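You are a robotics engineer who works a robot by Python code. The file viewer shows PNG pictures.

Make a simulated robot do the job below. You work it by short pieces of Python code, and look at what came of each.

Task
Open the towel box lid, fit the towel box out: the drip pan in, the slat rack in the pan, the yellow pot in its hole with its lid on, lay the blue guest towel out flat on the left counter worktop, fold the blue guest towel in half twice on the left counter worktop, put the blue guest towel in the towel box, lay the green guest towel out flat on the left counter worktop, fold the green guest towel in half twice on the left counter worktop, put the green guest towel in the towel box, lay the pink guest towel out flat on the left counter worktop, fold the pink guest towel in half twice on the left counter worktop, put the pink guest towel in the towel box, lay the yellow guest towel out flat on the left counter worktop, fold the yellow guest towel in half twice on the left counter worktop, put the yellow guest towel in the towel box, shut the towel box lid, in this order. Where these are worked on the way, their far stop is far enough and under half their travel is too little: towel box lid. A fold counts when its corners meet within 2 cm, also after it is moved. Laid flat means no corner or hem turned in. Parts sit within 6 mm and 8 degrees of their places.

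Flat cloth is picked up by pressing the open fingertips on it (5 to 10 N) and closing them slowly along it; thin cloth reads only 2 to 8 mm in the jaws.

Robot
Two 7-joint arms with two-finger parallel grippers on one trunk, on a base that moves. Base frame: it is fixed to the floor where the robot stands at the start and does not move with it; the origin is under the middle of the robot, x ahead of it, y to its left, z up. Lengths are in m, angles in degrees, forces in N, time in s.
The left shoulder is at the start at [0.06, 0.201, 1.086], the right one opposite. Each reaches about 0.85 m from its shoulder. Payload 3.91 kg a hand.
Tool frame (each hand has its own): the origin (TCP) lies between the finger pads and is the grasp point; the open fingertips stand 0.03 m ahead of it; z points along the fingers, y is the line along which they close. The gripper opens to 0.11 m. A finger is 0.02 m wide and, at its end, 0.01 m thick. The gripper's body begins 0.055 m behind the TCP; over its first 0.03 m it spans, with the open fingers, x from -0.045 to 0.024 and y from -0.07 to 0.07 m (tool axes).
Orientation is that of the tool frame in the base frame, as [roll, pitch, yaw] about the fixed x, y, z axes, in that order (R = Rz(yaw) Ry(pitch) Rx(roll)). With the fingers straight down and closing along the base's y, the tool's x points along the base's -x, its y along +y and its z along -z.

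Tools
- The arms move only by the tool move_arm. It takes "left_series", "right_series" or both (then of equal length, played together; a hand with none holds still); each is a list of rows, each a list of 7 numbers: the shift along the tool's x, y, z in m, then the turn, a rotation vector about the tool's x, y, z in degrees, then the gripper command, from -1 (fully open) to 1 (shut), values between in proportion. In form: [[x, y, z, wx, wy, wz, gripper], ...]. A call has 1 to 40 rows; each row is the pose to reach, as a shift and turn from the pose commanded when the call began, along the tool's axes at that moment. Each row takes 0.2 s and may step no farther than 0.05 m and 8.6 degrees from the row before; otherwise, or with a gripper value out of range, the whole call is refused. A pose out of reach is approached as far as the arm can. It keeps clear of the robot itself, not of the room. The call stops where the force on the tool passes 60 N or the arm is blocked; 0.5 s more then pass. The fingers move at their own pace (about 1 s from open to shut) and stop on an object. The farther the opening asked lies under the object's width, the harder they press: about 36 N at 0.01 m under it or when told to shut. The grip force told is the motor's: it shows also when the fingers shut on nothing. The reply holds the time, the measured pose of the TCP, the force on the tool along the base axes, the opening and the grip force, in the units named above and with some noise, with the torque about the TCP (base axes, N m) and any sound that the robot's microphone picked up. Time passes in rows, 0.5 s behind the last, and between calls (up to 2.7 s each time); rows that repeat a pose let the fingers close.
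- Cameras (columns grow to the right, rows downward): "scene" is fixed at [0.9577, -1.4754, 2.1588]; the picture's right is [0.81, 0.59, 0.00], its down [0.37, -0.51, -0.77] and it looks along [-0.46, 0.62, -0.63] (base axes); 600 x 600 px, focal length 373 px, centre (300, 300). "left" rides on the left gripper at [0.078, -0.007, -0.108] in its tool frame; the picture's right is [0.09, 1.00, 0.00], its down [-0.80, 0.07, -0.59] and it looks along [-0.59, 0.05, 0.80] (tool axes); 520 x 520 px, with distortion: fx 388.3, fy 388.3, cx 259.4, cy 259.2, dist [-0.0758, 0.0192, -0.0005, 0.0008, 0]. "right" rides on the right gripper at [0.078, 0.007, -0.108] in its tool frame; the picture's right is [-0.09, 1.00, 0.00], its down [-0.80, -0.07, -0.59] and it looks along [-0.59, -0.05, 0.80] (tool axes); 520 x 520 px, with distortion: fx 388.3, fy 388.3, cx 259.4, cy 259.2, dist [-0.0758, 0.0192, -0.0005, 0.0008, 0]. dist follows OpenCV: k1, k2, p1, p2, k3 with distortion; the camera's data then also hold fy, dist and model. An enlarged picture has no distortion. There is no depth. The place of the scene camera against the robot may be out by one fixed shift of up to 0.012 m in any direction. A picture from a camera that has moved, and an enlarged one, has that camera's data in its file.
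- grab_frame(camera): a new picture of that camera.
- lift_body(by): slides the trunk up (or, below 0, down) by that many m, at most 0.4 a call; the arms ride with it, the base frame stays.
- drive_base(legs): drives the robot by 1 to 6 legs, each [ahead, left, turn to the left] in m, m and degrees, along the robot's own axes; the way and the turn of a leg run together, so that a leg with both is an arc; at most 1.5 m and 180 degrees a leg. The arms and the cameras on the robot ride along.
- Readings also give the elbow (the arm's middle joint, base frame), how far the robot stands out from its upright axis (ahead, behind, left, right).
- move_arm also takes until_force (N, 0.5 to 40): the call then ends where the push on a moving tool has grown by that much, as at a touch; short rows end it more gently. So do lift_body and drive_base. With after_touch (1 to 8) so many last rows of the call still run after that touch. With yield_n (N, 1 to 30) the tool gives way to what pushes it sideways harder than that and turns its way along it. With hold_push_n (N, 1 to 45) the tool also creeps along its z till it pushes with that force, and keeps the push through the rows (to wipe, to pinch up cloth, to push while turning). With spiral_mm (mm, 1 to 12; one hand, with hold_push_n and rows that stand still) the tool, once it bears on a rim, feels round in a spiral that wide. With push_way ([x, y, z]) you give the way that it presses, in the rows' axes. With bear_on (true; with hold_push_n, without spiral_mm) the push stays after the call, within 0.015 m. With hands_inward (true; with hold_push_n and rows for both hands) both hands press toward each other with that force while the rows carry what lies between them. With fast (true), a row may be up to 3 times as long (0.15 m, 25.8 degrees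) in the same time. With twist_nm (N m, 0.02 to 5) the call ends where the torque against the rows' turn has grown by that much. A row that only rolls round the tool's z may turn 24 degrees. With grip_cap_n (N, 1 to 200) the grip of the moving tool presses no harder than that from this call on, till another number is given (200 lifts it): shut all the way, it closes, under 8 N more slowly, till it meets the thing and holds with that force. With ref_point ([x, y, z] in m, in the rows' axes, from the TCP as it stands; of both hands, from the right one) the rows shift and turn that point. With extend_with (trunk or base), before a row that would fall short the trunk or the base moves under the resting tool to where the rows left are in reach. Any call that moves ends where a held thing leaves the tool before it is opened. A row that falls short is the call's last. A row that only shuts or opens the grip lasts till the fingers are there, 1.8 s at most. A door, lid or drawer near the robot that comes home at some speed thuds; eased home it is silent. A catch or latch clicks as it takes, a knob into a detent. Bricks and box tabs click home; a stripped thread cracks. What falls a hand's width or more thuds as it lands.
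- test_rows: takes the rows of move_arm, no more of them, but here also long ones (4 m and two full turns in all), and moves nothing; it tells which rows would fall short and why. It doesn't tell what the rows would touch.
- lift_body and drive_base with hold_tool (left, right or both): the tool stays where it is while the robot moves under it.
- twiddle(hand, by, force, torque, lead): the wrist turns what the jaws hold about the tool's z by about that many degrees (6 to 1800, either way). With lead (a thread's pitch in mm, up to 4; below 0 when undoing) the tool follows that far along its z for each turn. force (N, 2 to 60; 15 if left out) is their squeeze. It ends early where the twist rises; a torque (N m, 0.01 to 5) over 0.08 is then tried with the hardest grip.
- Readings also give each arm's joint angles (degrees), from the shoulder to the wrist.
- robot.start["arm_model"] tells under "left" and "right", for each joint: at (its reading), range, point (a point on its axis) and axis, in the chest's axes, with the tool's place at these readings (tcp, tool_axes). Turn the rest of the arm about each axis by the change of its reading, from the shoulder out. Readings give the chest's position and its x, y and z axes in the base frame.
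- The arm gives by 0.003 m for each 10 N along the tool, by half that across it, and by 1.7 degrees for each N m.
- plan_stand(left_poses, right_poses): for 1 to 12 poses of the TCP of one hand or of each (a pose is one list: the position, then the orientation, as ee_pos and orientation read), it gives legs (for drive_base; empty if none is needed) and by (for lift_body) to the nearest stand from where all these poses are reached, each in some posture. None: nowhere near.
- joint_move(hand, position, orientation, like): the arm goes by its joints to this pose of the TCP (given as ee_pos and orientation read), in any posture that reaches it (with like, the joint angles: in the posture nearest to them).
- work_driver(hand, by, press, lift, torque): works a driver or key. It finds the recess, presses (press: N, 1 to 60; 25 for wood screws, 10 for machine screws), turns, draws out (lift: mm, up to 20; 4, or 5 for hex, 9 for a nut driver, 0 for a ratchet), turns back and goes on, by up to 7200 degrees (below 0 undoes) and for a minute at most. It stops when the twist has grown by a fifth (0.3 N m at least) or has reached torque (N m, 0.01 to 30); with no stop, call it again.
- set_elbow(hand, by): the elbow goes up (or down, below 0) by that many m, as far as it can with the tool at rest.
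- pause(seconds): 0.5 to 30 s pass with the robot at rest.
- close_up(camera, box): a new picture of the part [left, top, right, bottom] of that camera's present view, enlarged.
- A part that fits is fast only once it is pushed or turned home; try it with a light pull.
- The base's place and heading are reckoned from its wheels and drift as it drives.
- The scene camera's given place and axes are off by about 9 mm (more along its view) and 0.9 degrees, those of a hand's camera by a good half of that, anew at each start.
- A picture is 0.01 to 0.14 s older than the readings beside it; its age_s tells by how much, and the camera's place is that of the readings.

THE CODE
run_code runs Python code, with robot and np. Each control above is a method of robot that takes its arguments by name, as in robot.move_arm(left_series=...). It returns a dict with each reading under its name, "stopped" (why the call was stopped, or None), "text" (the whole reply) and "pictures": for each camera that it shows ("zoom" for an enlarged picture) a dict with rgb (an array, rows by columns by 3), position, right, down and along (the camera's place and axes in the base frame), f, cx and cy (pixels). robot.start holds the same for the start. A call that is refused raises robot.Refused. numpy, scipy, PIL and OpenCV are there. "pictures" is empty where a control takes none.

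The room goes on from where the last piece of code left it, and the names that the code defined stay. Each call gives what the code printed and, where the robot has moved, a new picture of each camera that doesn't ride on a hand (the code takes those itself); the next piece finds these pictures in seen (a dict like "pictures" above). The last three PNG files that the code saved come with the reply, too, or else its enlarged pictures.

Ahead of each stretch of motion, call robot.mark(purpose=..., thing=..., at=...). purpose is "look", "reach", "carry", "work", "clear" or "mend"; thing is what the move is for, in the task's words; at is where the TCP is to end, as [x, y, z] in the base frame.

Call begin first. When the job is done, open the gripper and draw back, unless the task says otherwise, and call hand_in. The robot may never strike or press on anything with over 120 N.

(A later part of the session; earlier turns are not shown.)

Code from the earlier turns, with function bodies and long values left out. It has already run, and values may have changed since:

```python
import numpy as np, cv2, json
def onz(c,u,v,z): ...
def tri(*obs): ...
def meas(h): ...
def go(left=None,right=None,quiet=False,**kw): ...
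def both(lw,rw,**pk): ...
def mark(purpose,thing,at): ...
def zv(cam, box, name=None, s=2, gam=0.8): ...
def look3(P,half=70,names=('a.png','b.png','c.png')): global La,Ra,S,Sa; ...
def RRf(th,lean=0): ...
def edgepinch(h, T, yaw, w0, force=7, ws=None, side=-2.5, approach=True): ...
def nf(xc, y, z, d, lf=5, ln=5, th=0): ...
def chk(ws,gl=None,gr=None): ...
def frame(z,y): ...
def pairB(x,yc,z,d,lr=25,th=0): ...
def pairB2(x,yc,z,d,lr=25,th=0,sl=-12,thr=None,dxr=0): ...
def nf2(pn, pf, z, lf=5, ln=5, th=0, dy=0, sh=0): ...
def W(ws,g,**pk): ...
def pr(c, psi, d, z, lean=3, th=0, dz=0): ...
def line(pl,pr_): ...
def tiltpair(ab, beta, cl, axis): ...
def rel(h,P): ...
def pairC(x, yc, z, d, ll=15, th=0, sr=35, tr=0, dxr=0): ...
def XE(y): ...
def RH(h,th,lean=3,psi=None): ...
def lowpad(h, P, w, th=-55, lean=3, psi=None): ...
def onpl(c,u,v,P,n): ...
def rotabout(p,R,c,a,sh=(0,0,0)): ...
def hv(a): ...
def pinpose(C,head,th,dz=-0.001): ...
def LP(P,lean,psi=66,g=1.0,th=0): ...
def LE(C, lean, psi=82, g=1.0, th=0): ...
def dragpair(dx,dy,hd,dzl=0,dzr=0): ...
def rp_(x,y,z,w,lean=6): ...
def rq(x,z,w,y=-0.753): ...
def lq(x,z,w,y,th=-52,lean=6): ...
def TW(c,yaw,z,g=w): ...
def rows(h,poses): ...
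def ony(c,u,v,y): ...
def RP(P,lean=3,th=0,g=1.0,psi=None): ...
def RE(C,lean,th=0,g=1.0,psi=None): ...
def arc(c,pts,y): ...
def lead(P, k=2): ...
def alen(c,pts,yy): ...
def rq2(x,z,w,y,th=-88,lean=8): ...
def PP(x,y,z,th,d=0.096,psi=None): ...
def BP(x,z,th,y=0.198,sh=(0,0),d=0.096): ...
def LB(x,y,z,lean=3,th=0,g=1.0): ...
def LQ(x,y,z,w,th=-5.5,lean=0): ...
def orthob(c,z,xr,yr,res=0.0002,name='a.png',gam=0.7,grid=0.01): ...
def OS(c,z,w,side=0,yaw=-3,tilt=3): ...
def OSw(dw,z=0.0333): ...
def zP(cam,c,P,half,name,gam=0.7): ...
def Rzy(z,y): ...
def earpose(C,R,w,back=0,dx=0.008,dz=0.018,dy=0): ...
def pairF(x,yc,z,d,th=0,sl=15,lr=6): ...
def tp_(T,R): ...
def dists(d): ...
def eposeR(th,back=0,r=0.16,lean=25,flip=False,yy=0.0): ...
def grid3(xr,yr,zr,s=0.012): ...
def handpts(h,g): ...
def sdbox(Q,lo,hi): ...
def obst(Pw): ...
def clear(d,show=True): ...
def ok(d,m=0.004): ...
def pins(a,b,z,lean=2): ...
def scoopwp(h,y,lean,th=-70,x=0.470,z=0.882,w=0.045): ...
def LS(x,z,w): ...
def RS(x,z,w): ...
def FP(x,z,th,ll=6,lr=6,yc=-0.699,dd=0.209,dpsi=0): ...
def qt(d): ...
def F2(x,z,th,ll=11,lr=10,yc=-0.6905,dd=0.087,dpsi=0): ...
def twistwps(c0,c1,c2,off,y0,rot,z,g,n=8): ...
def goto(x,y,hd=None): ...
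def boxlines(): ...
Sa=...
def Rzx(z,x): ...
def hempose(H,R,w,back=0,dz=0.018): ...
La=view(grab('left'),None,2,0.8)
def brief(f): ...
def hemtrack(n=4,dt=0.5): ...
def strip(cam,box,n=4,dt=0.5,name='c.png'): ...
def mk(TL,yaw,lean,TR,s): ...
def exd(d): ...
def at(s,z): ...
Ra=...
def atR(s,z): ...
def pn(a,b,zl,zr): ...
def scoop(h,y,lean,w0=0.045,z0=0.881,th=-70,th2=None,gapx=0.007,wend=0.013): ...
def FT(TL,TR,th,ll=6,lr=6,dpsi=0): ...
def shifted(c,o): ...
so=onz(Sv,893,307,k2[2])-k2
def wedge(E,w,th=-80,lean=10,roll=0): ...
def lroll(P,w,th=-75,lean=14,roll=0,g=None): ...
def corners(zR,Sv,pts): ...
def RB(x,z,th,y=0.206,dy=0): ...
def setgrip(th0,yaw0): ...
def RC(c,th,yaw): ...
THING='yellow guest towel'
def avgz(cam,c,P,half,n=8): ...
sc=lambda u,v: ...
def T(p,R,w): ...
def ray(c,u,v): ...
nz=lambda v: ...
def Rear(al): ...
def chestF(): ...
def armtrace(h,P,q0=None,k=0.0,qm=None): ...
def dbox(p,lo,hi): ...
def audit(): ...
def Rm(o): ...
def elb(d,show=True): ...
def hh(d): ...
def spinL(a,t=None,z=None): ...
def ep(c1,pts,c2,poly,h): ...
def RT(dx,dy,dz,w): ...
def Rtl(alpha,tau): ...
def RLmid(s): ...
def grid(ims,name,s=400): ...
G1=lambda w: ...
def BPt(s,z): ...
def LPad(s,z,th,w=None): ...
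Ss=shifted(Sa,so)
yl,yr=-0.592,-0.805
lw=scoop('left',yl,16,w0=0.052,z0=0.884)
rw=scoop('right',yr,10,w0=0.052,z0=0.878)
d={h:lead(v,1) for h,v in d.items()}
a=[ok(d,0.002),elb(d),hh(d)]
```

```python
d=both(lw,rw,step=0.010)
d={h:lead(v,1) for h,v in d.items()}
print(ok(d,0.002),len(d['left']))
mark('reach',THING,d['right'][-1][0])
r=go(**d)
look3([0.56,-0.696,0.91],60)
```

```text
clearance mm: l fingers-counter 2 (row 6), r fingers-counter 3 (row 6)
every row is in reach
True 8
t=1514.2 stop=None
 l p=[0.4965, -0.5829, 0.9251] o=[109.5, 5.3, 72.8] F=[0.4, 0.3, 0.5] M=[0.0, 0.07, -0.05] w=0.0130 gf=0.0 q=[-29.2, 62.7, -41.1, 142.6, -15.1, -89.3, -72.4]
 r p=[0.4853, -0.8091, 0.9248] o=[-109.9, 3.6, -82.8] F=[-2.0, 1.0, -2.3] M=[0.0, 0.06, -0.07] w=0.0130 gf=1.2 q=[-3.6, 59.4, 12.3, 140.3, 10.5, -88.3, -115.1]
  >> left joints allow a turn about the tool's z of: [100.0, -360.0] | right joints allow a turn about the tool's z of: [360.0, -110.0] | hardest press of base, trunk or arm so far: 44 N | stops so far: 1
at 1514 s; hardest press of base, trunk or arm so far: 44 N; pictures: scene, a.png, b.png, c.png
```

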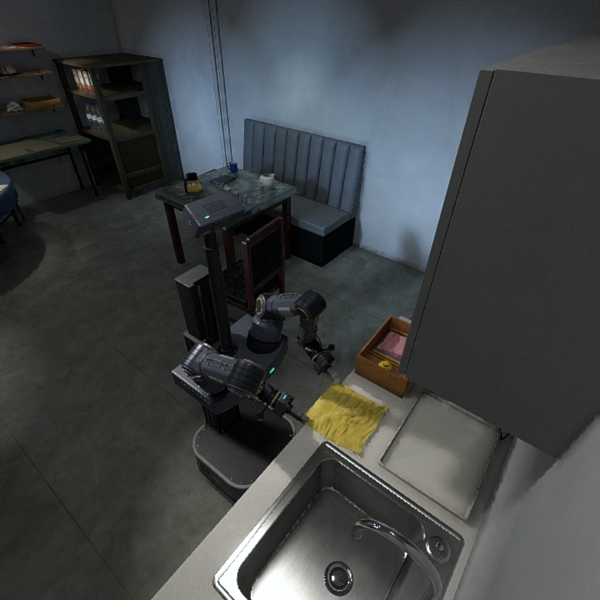

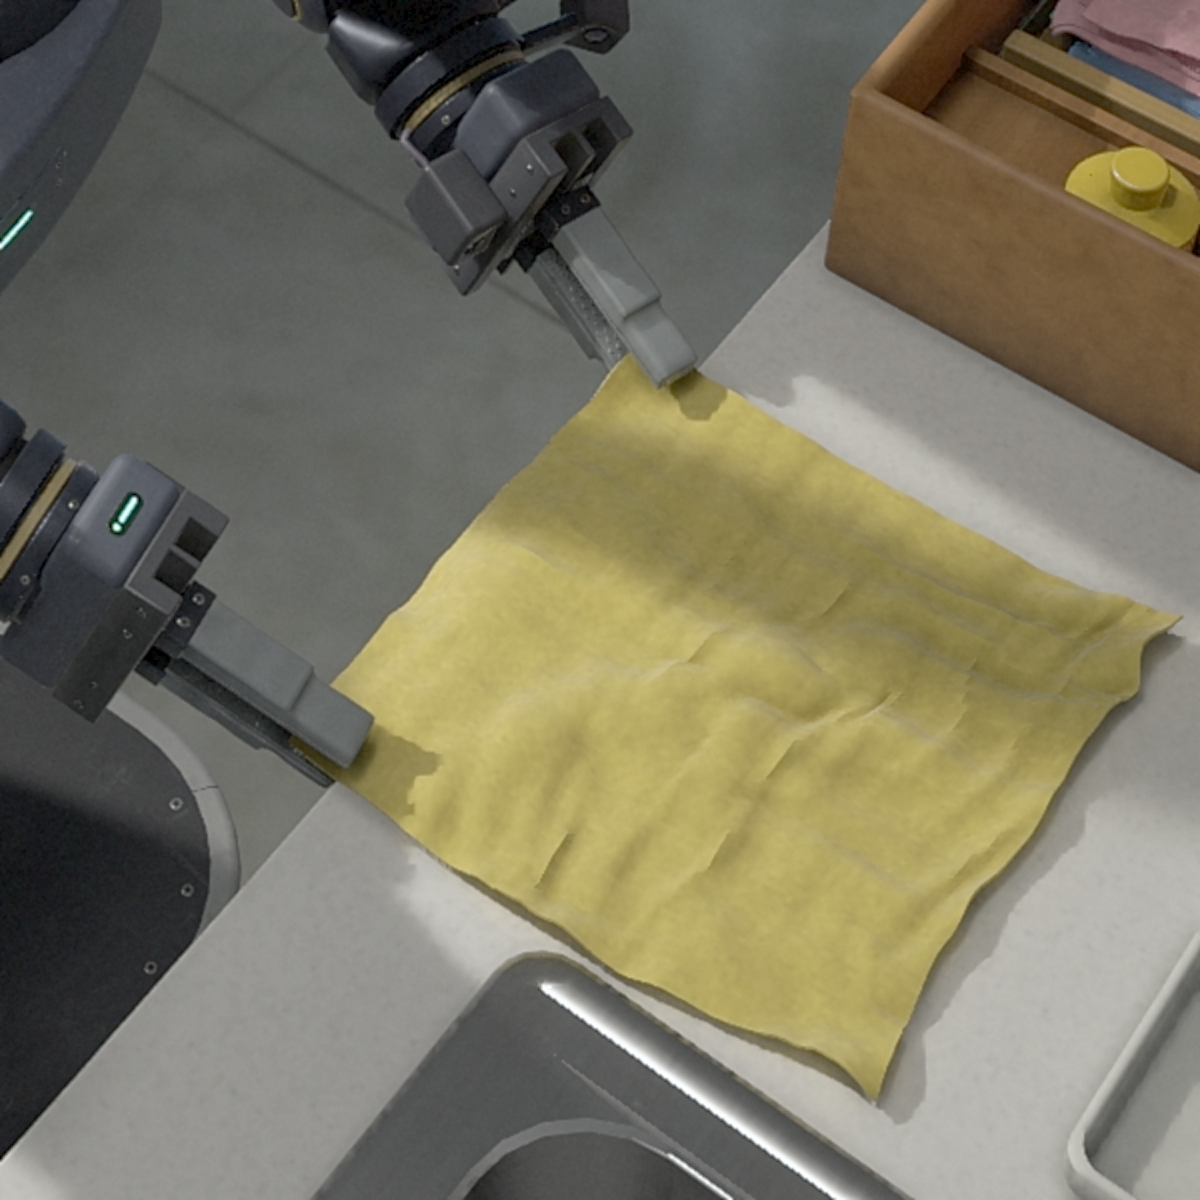

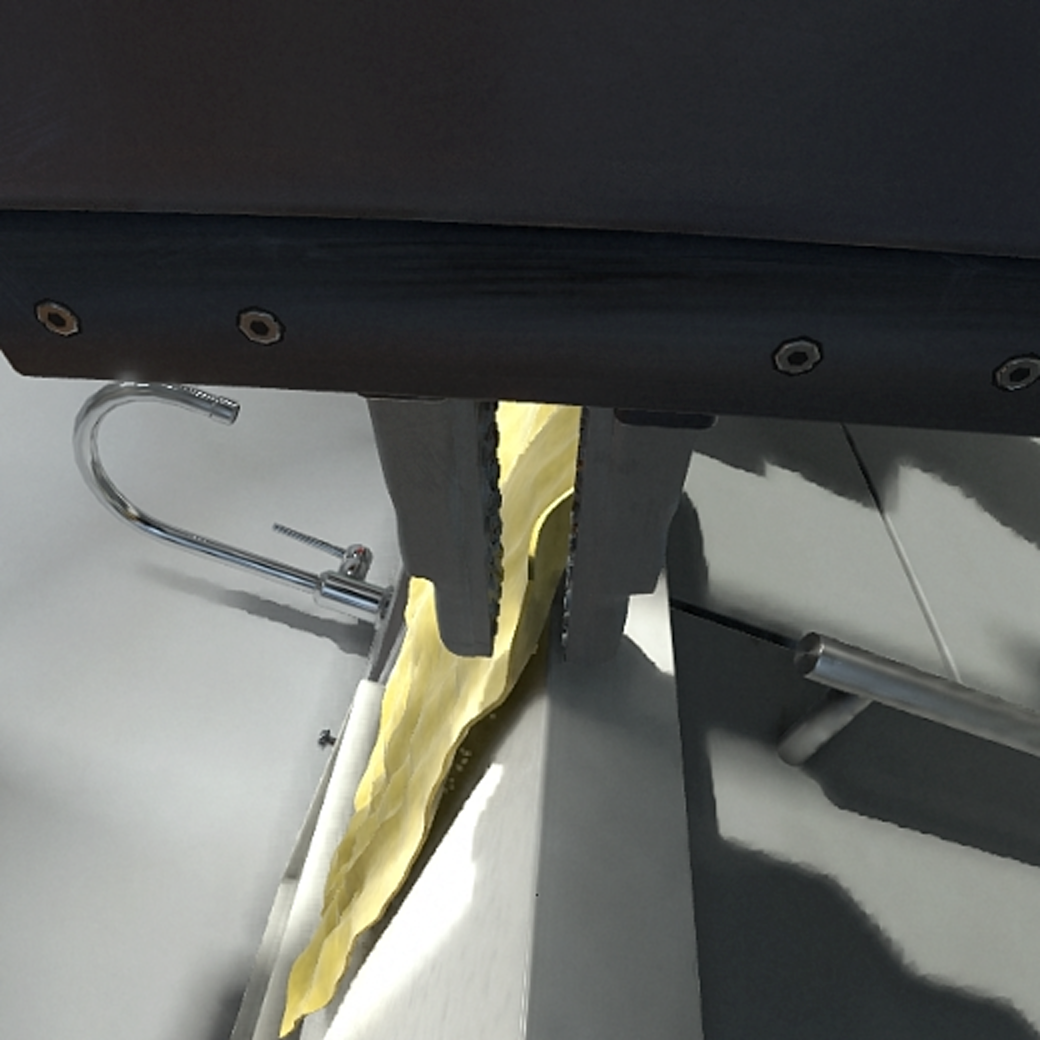

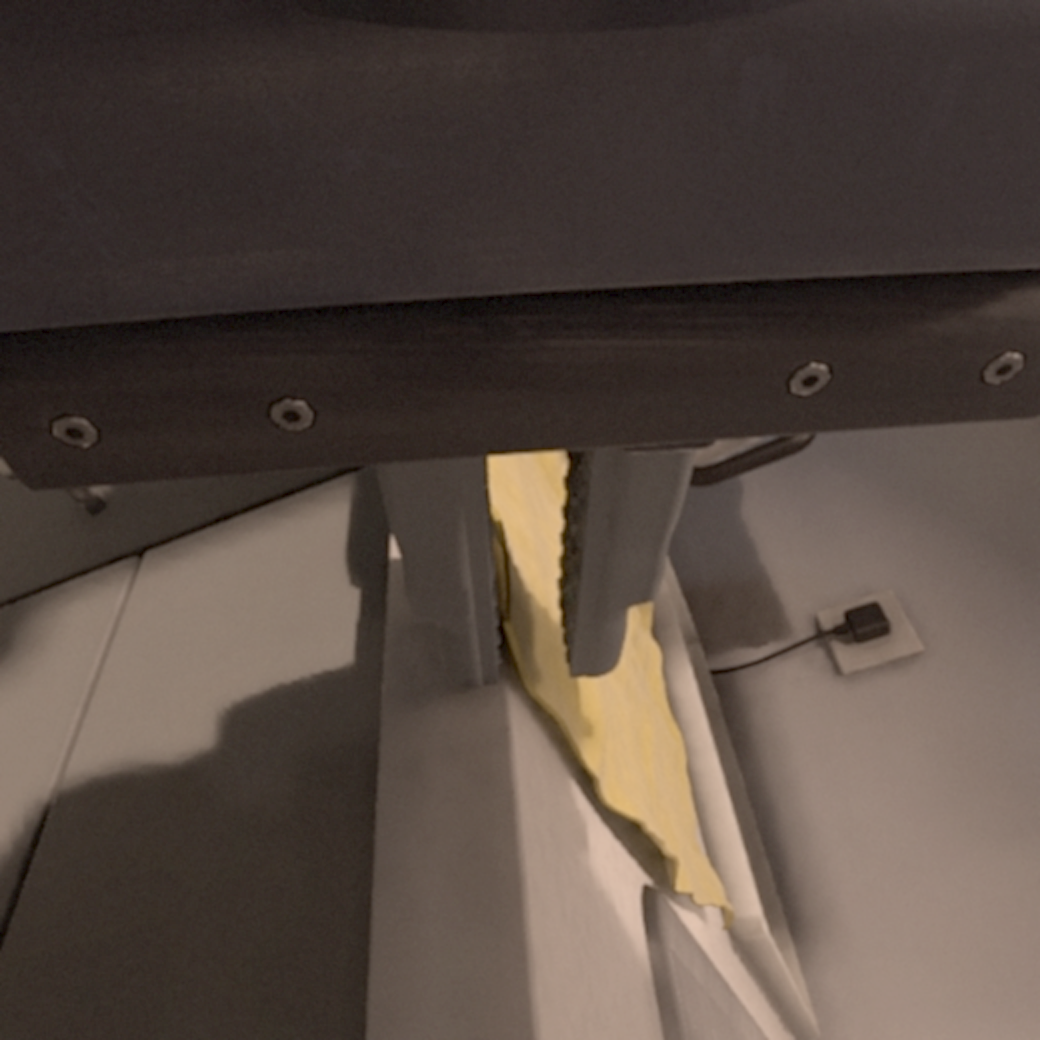

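```python
pl=lowpad('left',[XE(yl)-0.006,yl,0.9150],0.002,-70,16)
pr_=lowpad('right',[XE(yr)-0.0085,yr,0.9135],0.002,-70,10)
d=dict(left=[(pl[0],pl[1],1.0)]*4,right=[(pr_[0],pr_[1],1.0)]*4)
print(ok(d,0.002))
mark('work',THING,pr_[0])
r=go(**d)
look3([0.56,-0.696,0.91],60)
```

```text
clearance mm: l fingers-counter 7 (row 0), r fingers-counter 9 (row 0)
every row is in reach
True
t=1515.2 stop=None
 l p=[0.496, -0.5827, 0.9253] o=[109.1, 5.6, 72.8] F=[0.6, 0.5, 0.8] M=[0.0, 0.11, -0.07] w=0.0018 gf=35.4 q=[-28.8, 62.9, -41.0, 142.7, -15.2, -90.1, -72.3]
 r p=[0.4828, -0.8086, 0.9248] o=[-110.0, 3.6, -82.8] F=[1.1, 0.7, -1.0] M=[-0.01, -0.04, -0.09] w=0.0018 gf=36.0 q=[-3.8, 59.6, 12.3, 140.8, 10.7, -88.9, -115.0]
  >> left joints allow a turn about the tool's z of: [100.0, -360.0] | right joints allow a turn about the tool's z of: [360.0, -110.0] | hardest press of base, trunk or arm so far: 44 N | stops so far: 1
at 1515 s; hardest press of base, trunk or arm so far: 44 N; pictures: scene, a.png, b.png, c.png
```

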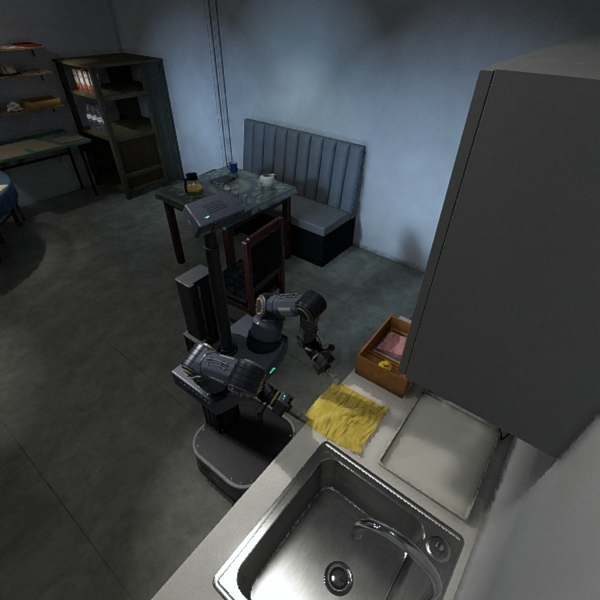

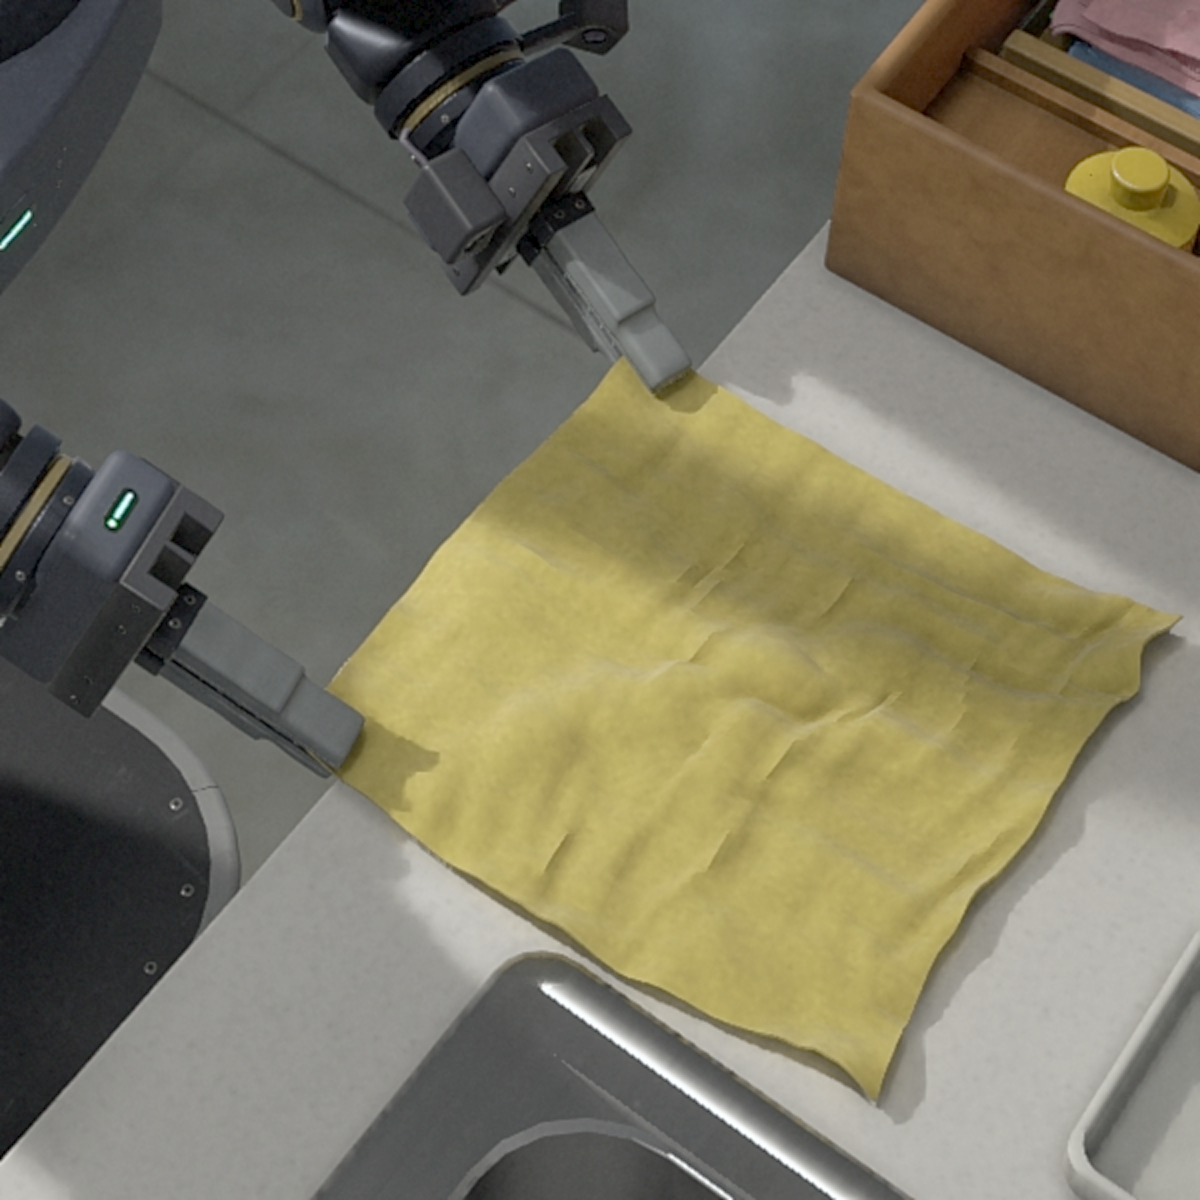

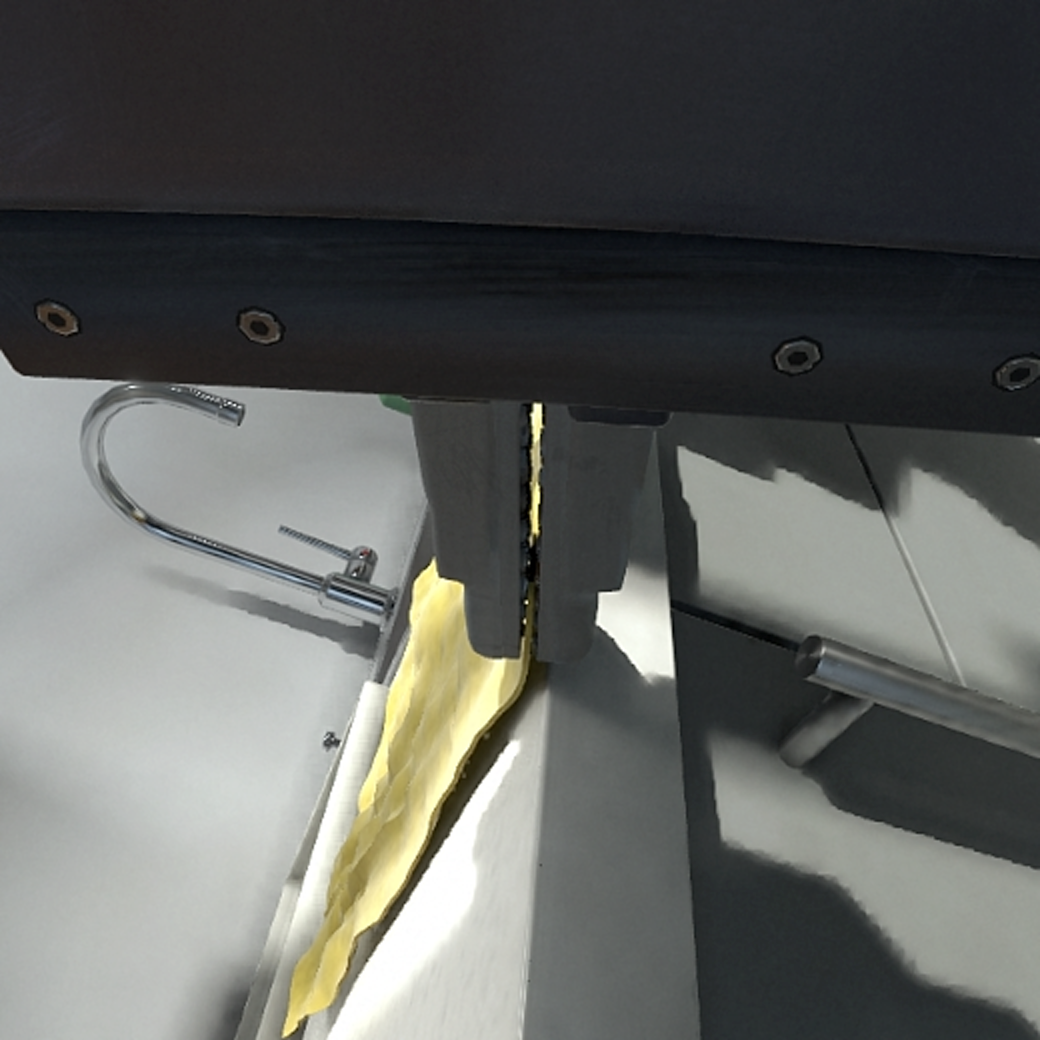

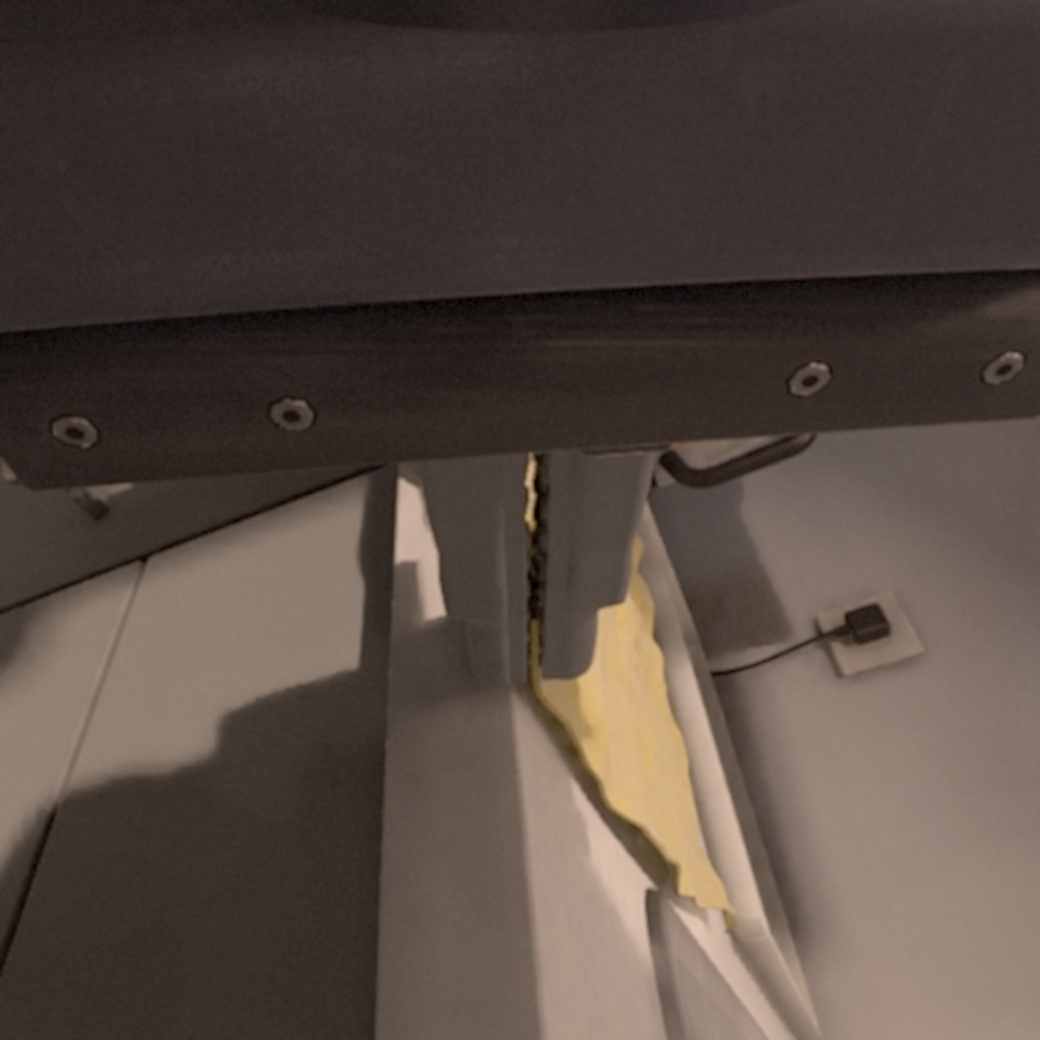

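```python
kw=dict(dd=0.212)
ws=[FP(0.514,0.94,-52,ll=13,lr=9,yc=-0.698,**kw),FP(0.535,0.98,-28,ll=10,lr=8,yc=-0.697,**kw),FP(0.56,1.018,-8,yc=-0.696,**kw),FP(0.595,1.008,5,yc=-0.695,**kw),FP(0.63,0.982,13,yc=-0.694,**kw)]
d=W(ws,1.0,step=0.02)
a=[ok(d),elb(d),hh(d)]; print(a,len(d['left']))
for (pl,Rl,_),(pr2,Rr,_) in zip(d['left'],d['right']):
    tl=pl+0.03*Rl[:,2]; tr=pr2+0.03*Rr[:,2]
    hl=tl-0.02*Rl[:,2]-0.01*Rl[:,0]; hr=tr-0.02*Rr[:,2]-0.01*Rr[:,0]
    print(tl.round(3),tr.round(3),np.linalg.norm(tl-tr).round(4),np.linalg.norm(hl-hr).round(4))
```

```text
clearance mm: l fingers-counter 9 (row 0), r fingers-counter 11 (row 0)
every row is in reach
left arm clear 49 mm (lid, row 14) q end [ -5.  54.   4.  54. -15.  88. -77.] elbow [array([ 0.4 , -0.48,  1.28]), array([ 0.4 , -0.48,  1.28])]
right arm clear 137 mm (counter, row 13) q end [  10.   83.   93.   50.   91. -115. -172.] elbow [array([ 0.44, -1.  ,  1.1 ]), array([ 0.44, -1.  ,  1.1 ])]
hands apart 135 mm (row 10)
[True, np.True_, np.True_] 15
[ 0.521 -0.592  0.921] [ 0.51  -0.804  0.92 ] 0.213 0.2022
[ 0.52  -0.591  0.93 ] [ 0.51  -0.804  0.93 ] 0.2125 0.2011
[ 0.522 -0.591  0.941] [ 0.513 -0.803  0.941] 0.2122 0.2002
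[ 0.525 -0.591  0.951] [ 0.517 -0.803  0.951] 0.212 0.1996
[ 0.53  -0.591  0.962] [ 0.522 -0.802  0.962] 0.212 0.1992
[ 0.536 -0.591  0.973] [ 0.528 -0.802  0.973] 0.2119 0.1987
[ 0.543 -0.591  0.985] [ 0.535 -0.802  0.985] 0.2119 0.1981
[ 0.552 -0.59   0.998] [ 0.543 -0.802  0.998] 0.212 0.1974
[ 0.56  -0.59   1.008] [ 0.552 -0.802  1.009] 0.2122 0.1968
[ 0.572 -0.59   1.014] [ 0.564 -0.802  1.014] 0.2121 0.1964
[ 0.588 -0.591  1.011] [ 0.58  -0.803  1.011] 0.212 0.1963
[ 0.603 -0.591  1.004] [ 0.595 -0.803  1.003] 0.212 0.1963
[ 0.618 -0.591  0.994] [ 0.61  -0.803  0.994] 0.212 0.1963
[ 0.629 -0.591  0.986] [ 0.621 -0.803  0.986] 0.212 0.1963
[ 0.634 -0.591  0.982] [ 0.626 -0.803  0.982] 0.212 0.1963
at 1515 s; hardest press of base, trunk or arm so far: 44 N; pictures: scene
```

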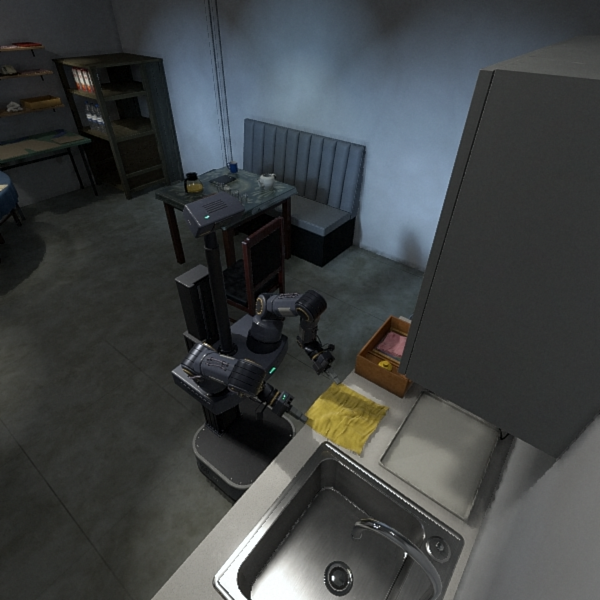

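```python
mark('work',THING,d['right'][-1][0])
r=go(**d)
look3([0.68,-0.696,0.92],60)
```

```text
t=1520.1 stop=None
 l p=[0.6415, -0.5877, 1.011] o=[-166.9, 5.8, 88.9] F=[0.5, -0.3, 0.7] M=[0.02, -0.02, 0.0] w=0.0018 gf=35.6 q=[-4.1, 53.1, 6.8, 54.9, -16.9, 87.6, -75.5]
 r p=[0.6328, -0.8057, 1.0113] o=[166.9, 5.9, -93.6] F=[0.5, 1.0, 0.2] M=[-0.14, 0.03, 0.06] w=0.0018 gf=35.8 q=[-27.5, 60.7, -31.5, 51.3, 15.4, 87.8, -82.4]
  >> left joints allow a turn about the tool's z of: [110.0, -270.0] | right joints allow a turn about the tool's z of: [270.0, -100.0] | hardest press of base, trunk or arm so far: 44 N | stops so far: 1
at 1520 s; hardest press of base, trunk or arm so far: 44 N; pictures: scene, a.png, b.png, c.png
```

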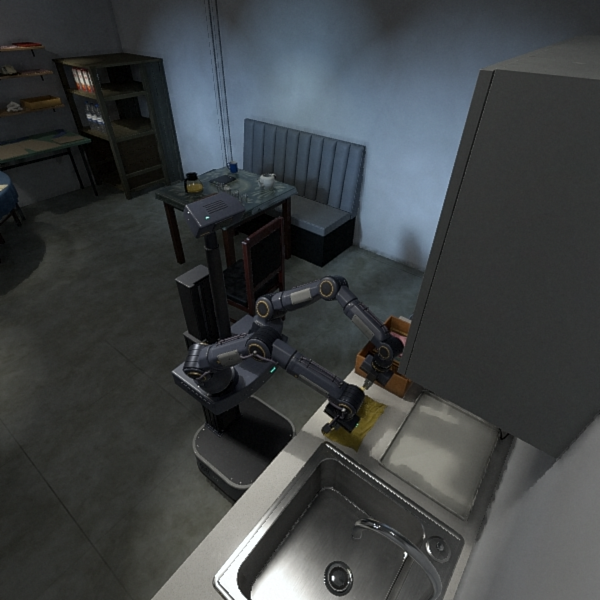

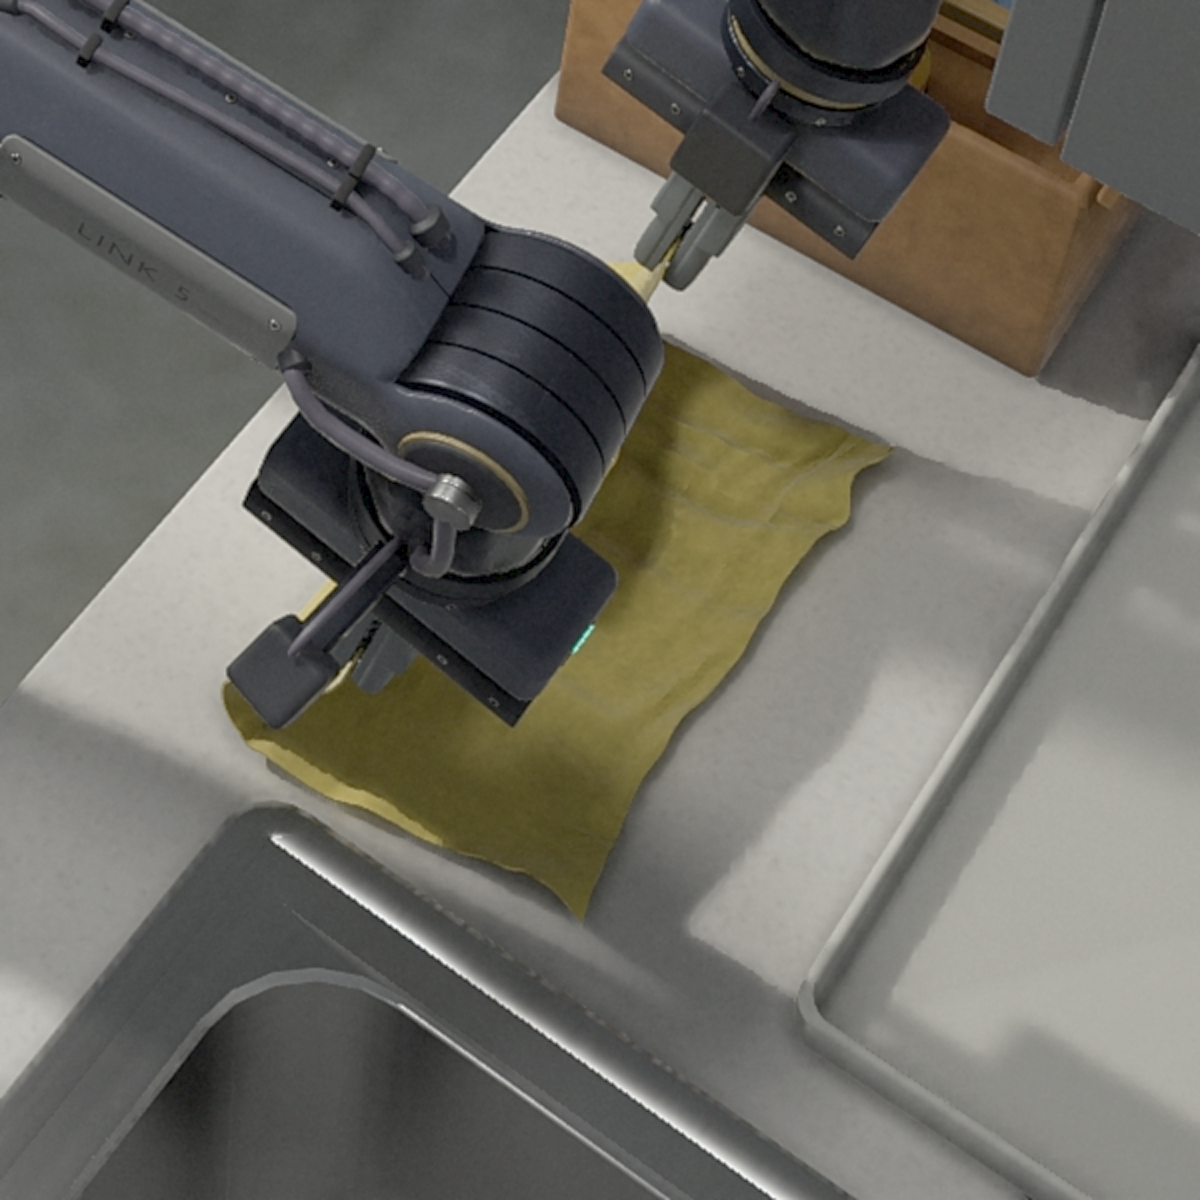

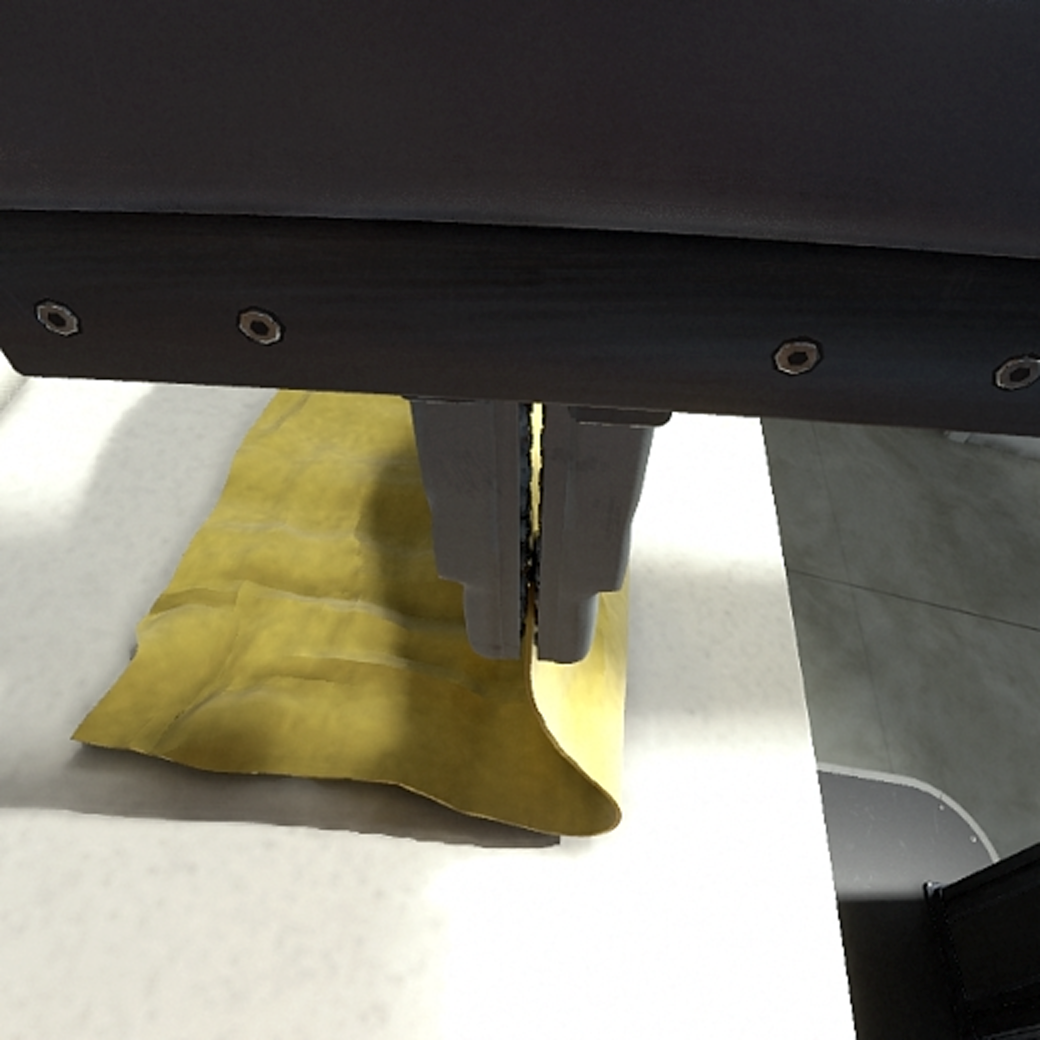

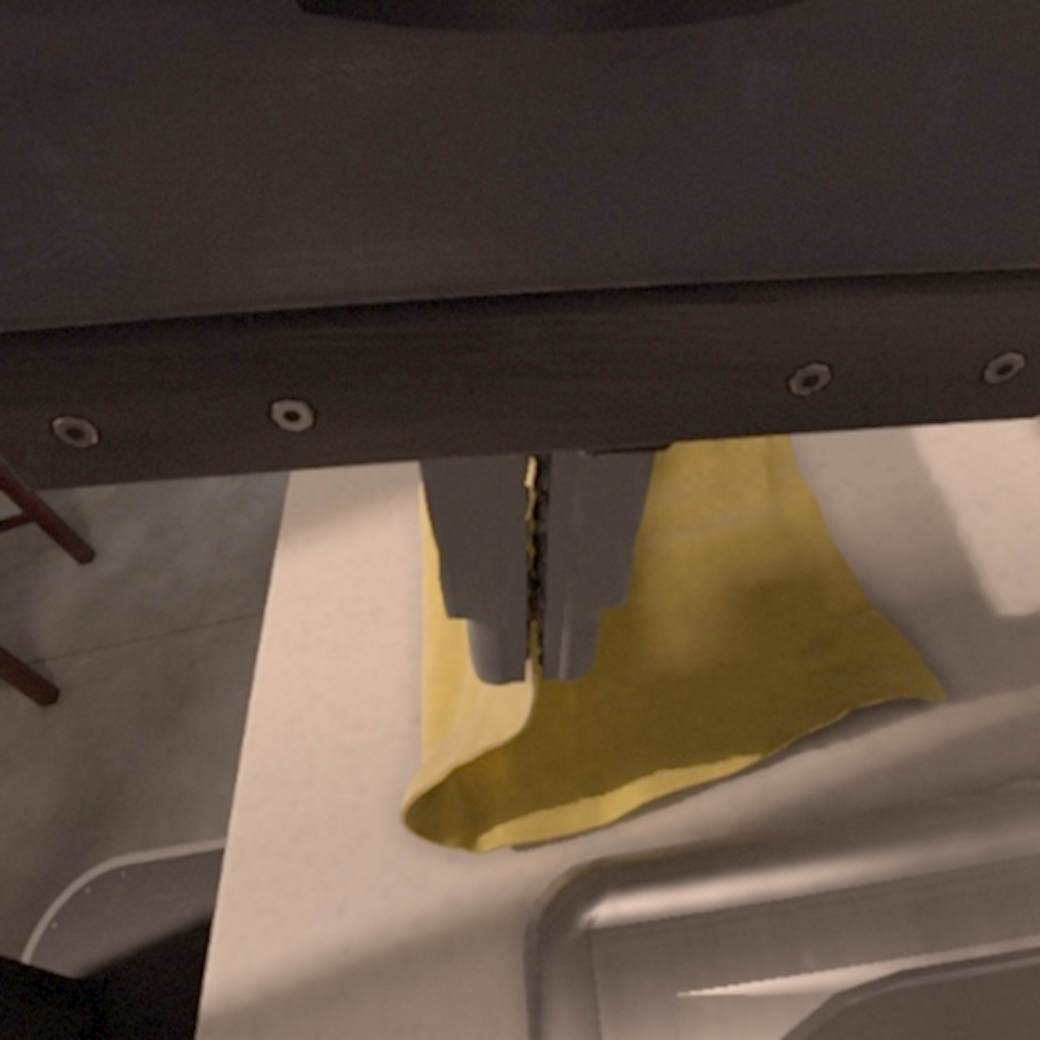

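```python
Ss=shifted(Sa,so)
print('FL',tri((La,70,739),(Ss,893,448)),onz(La,70,739,0.915))
print('FR',tri((Ra,947,700),(Ss,583,924)),onz(Ra,947,700,0.911))
print('ledge',[onz(La,u,v,0.912).round(4) for u,v in [(160,758),(230,772),(385,783),(470,812),(560,834)]])
print('redge',[onz(Ra,u,v,0.912).round(4) for u,v in [(880,702),(770,757),(620,820),(480,851)]])
print('far hem L',[onz(La,u,v,0.912).round(4) for u,v in [(135,655),(137,625),(195,540),(235,460),(278,394)]])
print('far hem R',[onz(Ra,u,v,0.912).round(4) for u,v in [(875,610),(830,535),(790,437)]])
print('far hem S',[onz(Ss,u,v,0.912).round(4) for u,v in [(893,448),(852,485),(845,525),(800,560),(740,660),(685,720),(635,800),(583,924)]])
for h in ('left','right'):
    p,R=meas(h); print(h,(p+0.03*R[:,2]).round(4))
```

```text
FL (array([ 0.7314, -0.5743,  0.9238]), [0.0006, 0.0006]) [ 0.734 -0.578  0.915]
FR (array([ 0.7274, -0.8029,  0.9038]), [0.0008, 0.0008]) [ 0.7249 -0.805   0.911 ]
ledge [array([ 0.7126, -0.5781,  0.912 ]), array([ 0.695 , -0.5773,  0.912 ]), array([ 0.6561, -0.5805,  0.912 ]), array([ 0.6331, -0.5759,  0.912 ]), array([ 0.6086, -0.5733,  0.912 ])]
redge [array([ 0.708 , -0.8014,  0.912 ]), array([ 0.6751, -0.8089,  0.912 ]), array([ 0.6325, -0.8161,  0.912 ]), array([ 0.594 , -0.8161,  0.912 ])]
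far hem L [array([ 0.7282, -0.6051,  0.912 ]), array([ 0.7309, -0.6142,  0.912 ]), array([ 0.725 , -0.6466,  0.912 ]), array([ 0.723 , -0.6822,  0.912 ]), array([ 0.7178, -0.7186,  0.912 ])]
far hem R [array([ 0.7186, -0.7736,  0.912 ]), array([ 0.7172, -0.7433,  0.912 ]), array([ 0.7213, -0.6971,  0.912 ])]
far hem S [array([ 0.7298, -0.5654,  0.912 ]), array([ 0.7245, -0.5901,  0.912 ]), array([ 0.7303, -0.6079,  0.912 ]), array([ 0.7234, -0.632 ,  0.912 ]), array([ 0.7249, -0.6834,  0.912 ]), array([ 0.7201, -0.7173,  0.912 ]), array([ 0.7207, -0.7561,  0.912 ]), array([ 0.7288, -0.8082,  0.912 ])]
left [ 0.6346 -0.5905  0.9819]
right [ 0.6262 -0.8023  0.9822]
at 1520 s; hardest press of base, trunk or arm so far: 44 N; pictures: none, as the robot has not moved
```

```python
TLe=np.array([0.706,-0.5868,0.933]); TRe=np.array([0.700,-0.7985,0.932])
ws=[FT([0.672,-0.5885,0.962],[0.665,-0.8003,0.962],12,5,6,0),FT([0.695,-0.587,0.944],[0.689,-0.7988,0.943],11,4,6,0),FT(TLe,TRe,10,4,6,0)]
d=W(ws,1.0,step=0.012)
a=[ok(d),elb(d),hh(d)]; print(a,len(d['left']))
```

```text
clearance mm: l fingers-counter 23 (row 8), r fingers-counter 22 (row 8)
every row is in reach
left arm clear 20 mm (lid, row 8) q end [ -4.  71.   4.  29. -18.  93. -81.] elbow [array([ 0.44, -0.51,  1.2 ]), array([ 0.44, -0.51,  1.2 ])]
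right arm clear 200 mm (counter, row 8) q end [-14.  78. -12.  19.   1.  96. -77.] elbow [array([ 0.43, -0.86,  1.18]), array([ 0.43, -0.88,  1.18])]
hands apart 131 mm (row 8)
[True, np.True_, np.True_] 9
at 1520 s; hardest press of base, trunk or arm so far: 44 N; pictures: scene
```

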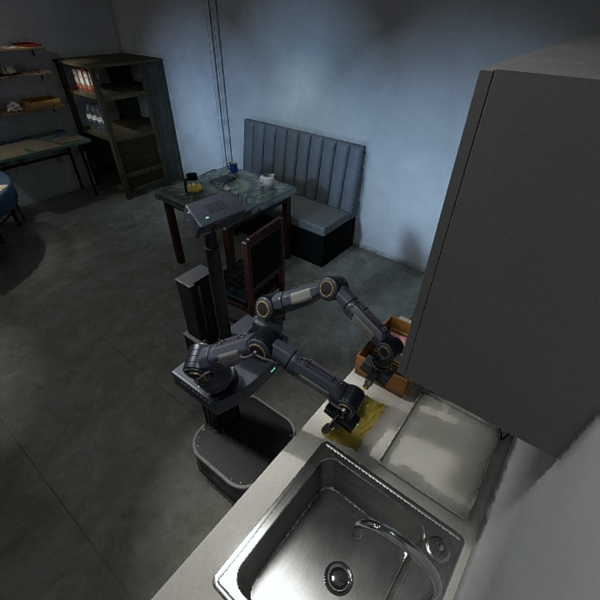

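```python
mark('work',THING,d['right'][-1][0])
r=go(**d)
look3([0.68,-0.696,0.92],60)
```

```text
t=1523.1 stop=None
 l p=[0.7123, -0.5846, 0.9627] o=[-169.8, 3.8, 88.7] F=[0.4, -0.4, 0.5] M=[0.03, -0.02, 0.01] w=0.0018 gf=36.6 q=[-4.0, 70.0, 5.1, 29.5, -19.5, 92.6, -80.5]
 r p=[0.7054, -0.8015, 0.9616] o=[170.0, 6.1, -93.2] F=[0.0, 0.9, -0.1] M=[-0.11, -0.01, 0.05] w=0.0018 gf=35.7 q=[-17.5, 78.0, -29.0, 21.4, 16.3, 94.7, -80.2]
  >> left joints allow a turn about the tool's z of: [90.0, -260.0] | right joints allow a turn about the tool's z of: [250.0, -90.0] | hardest press of base, trunk or arm so far: 44 N | stops so far: 1
at 1523 s; hardest press of base, trunk or arm so far: 44 N; pictures: scene, a.png, b.png, c.png
```

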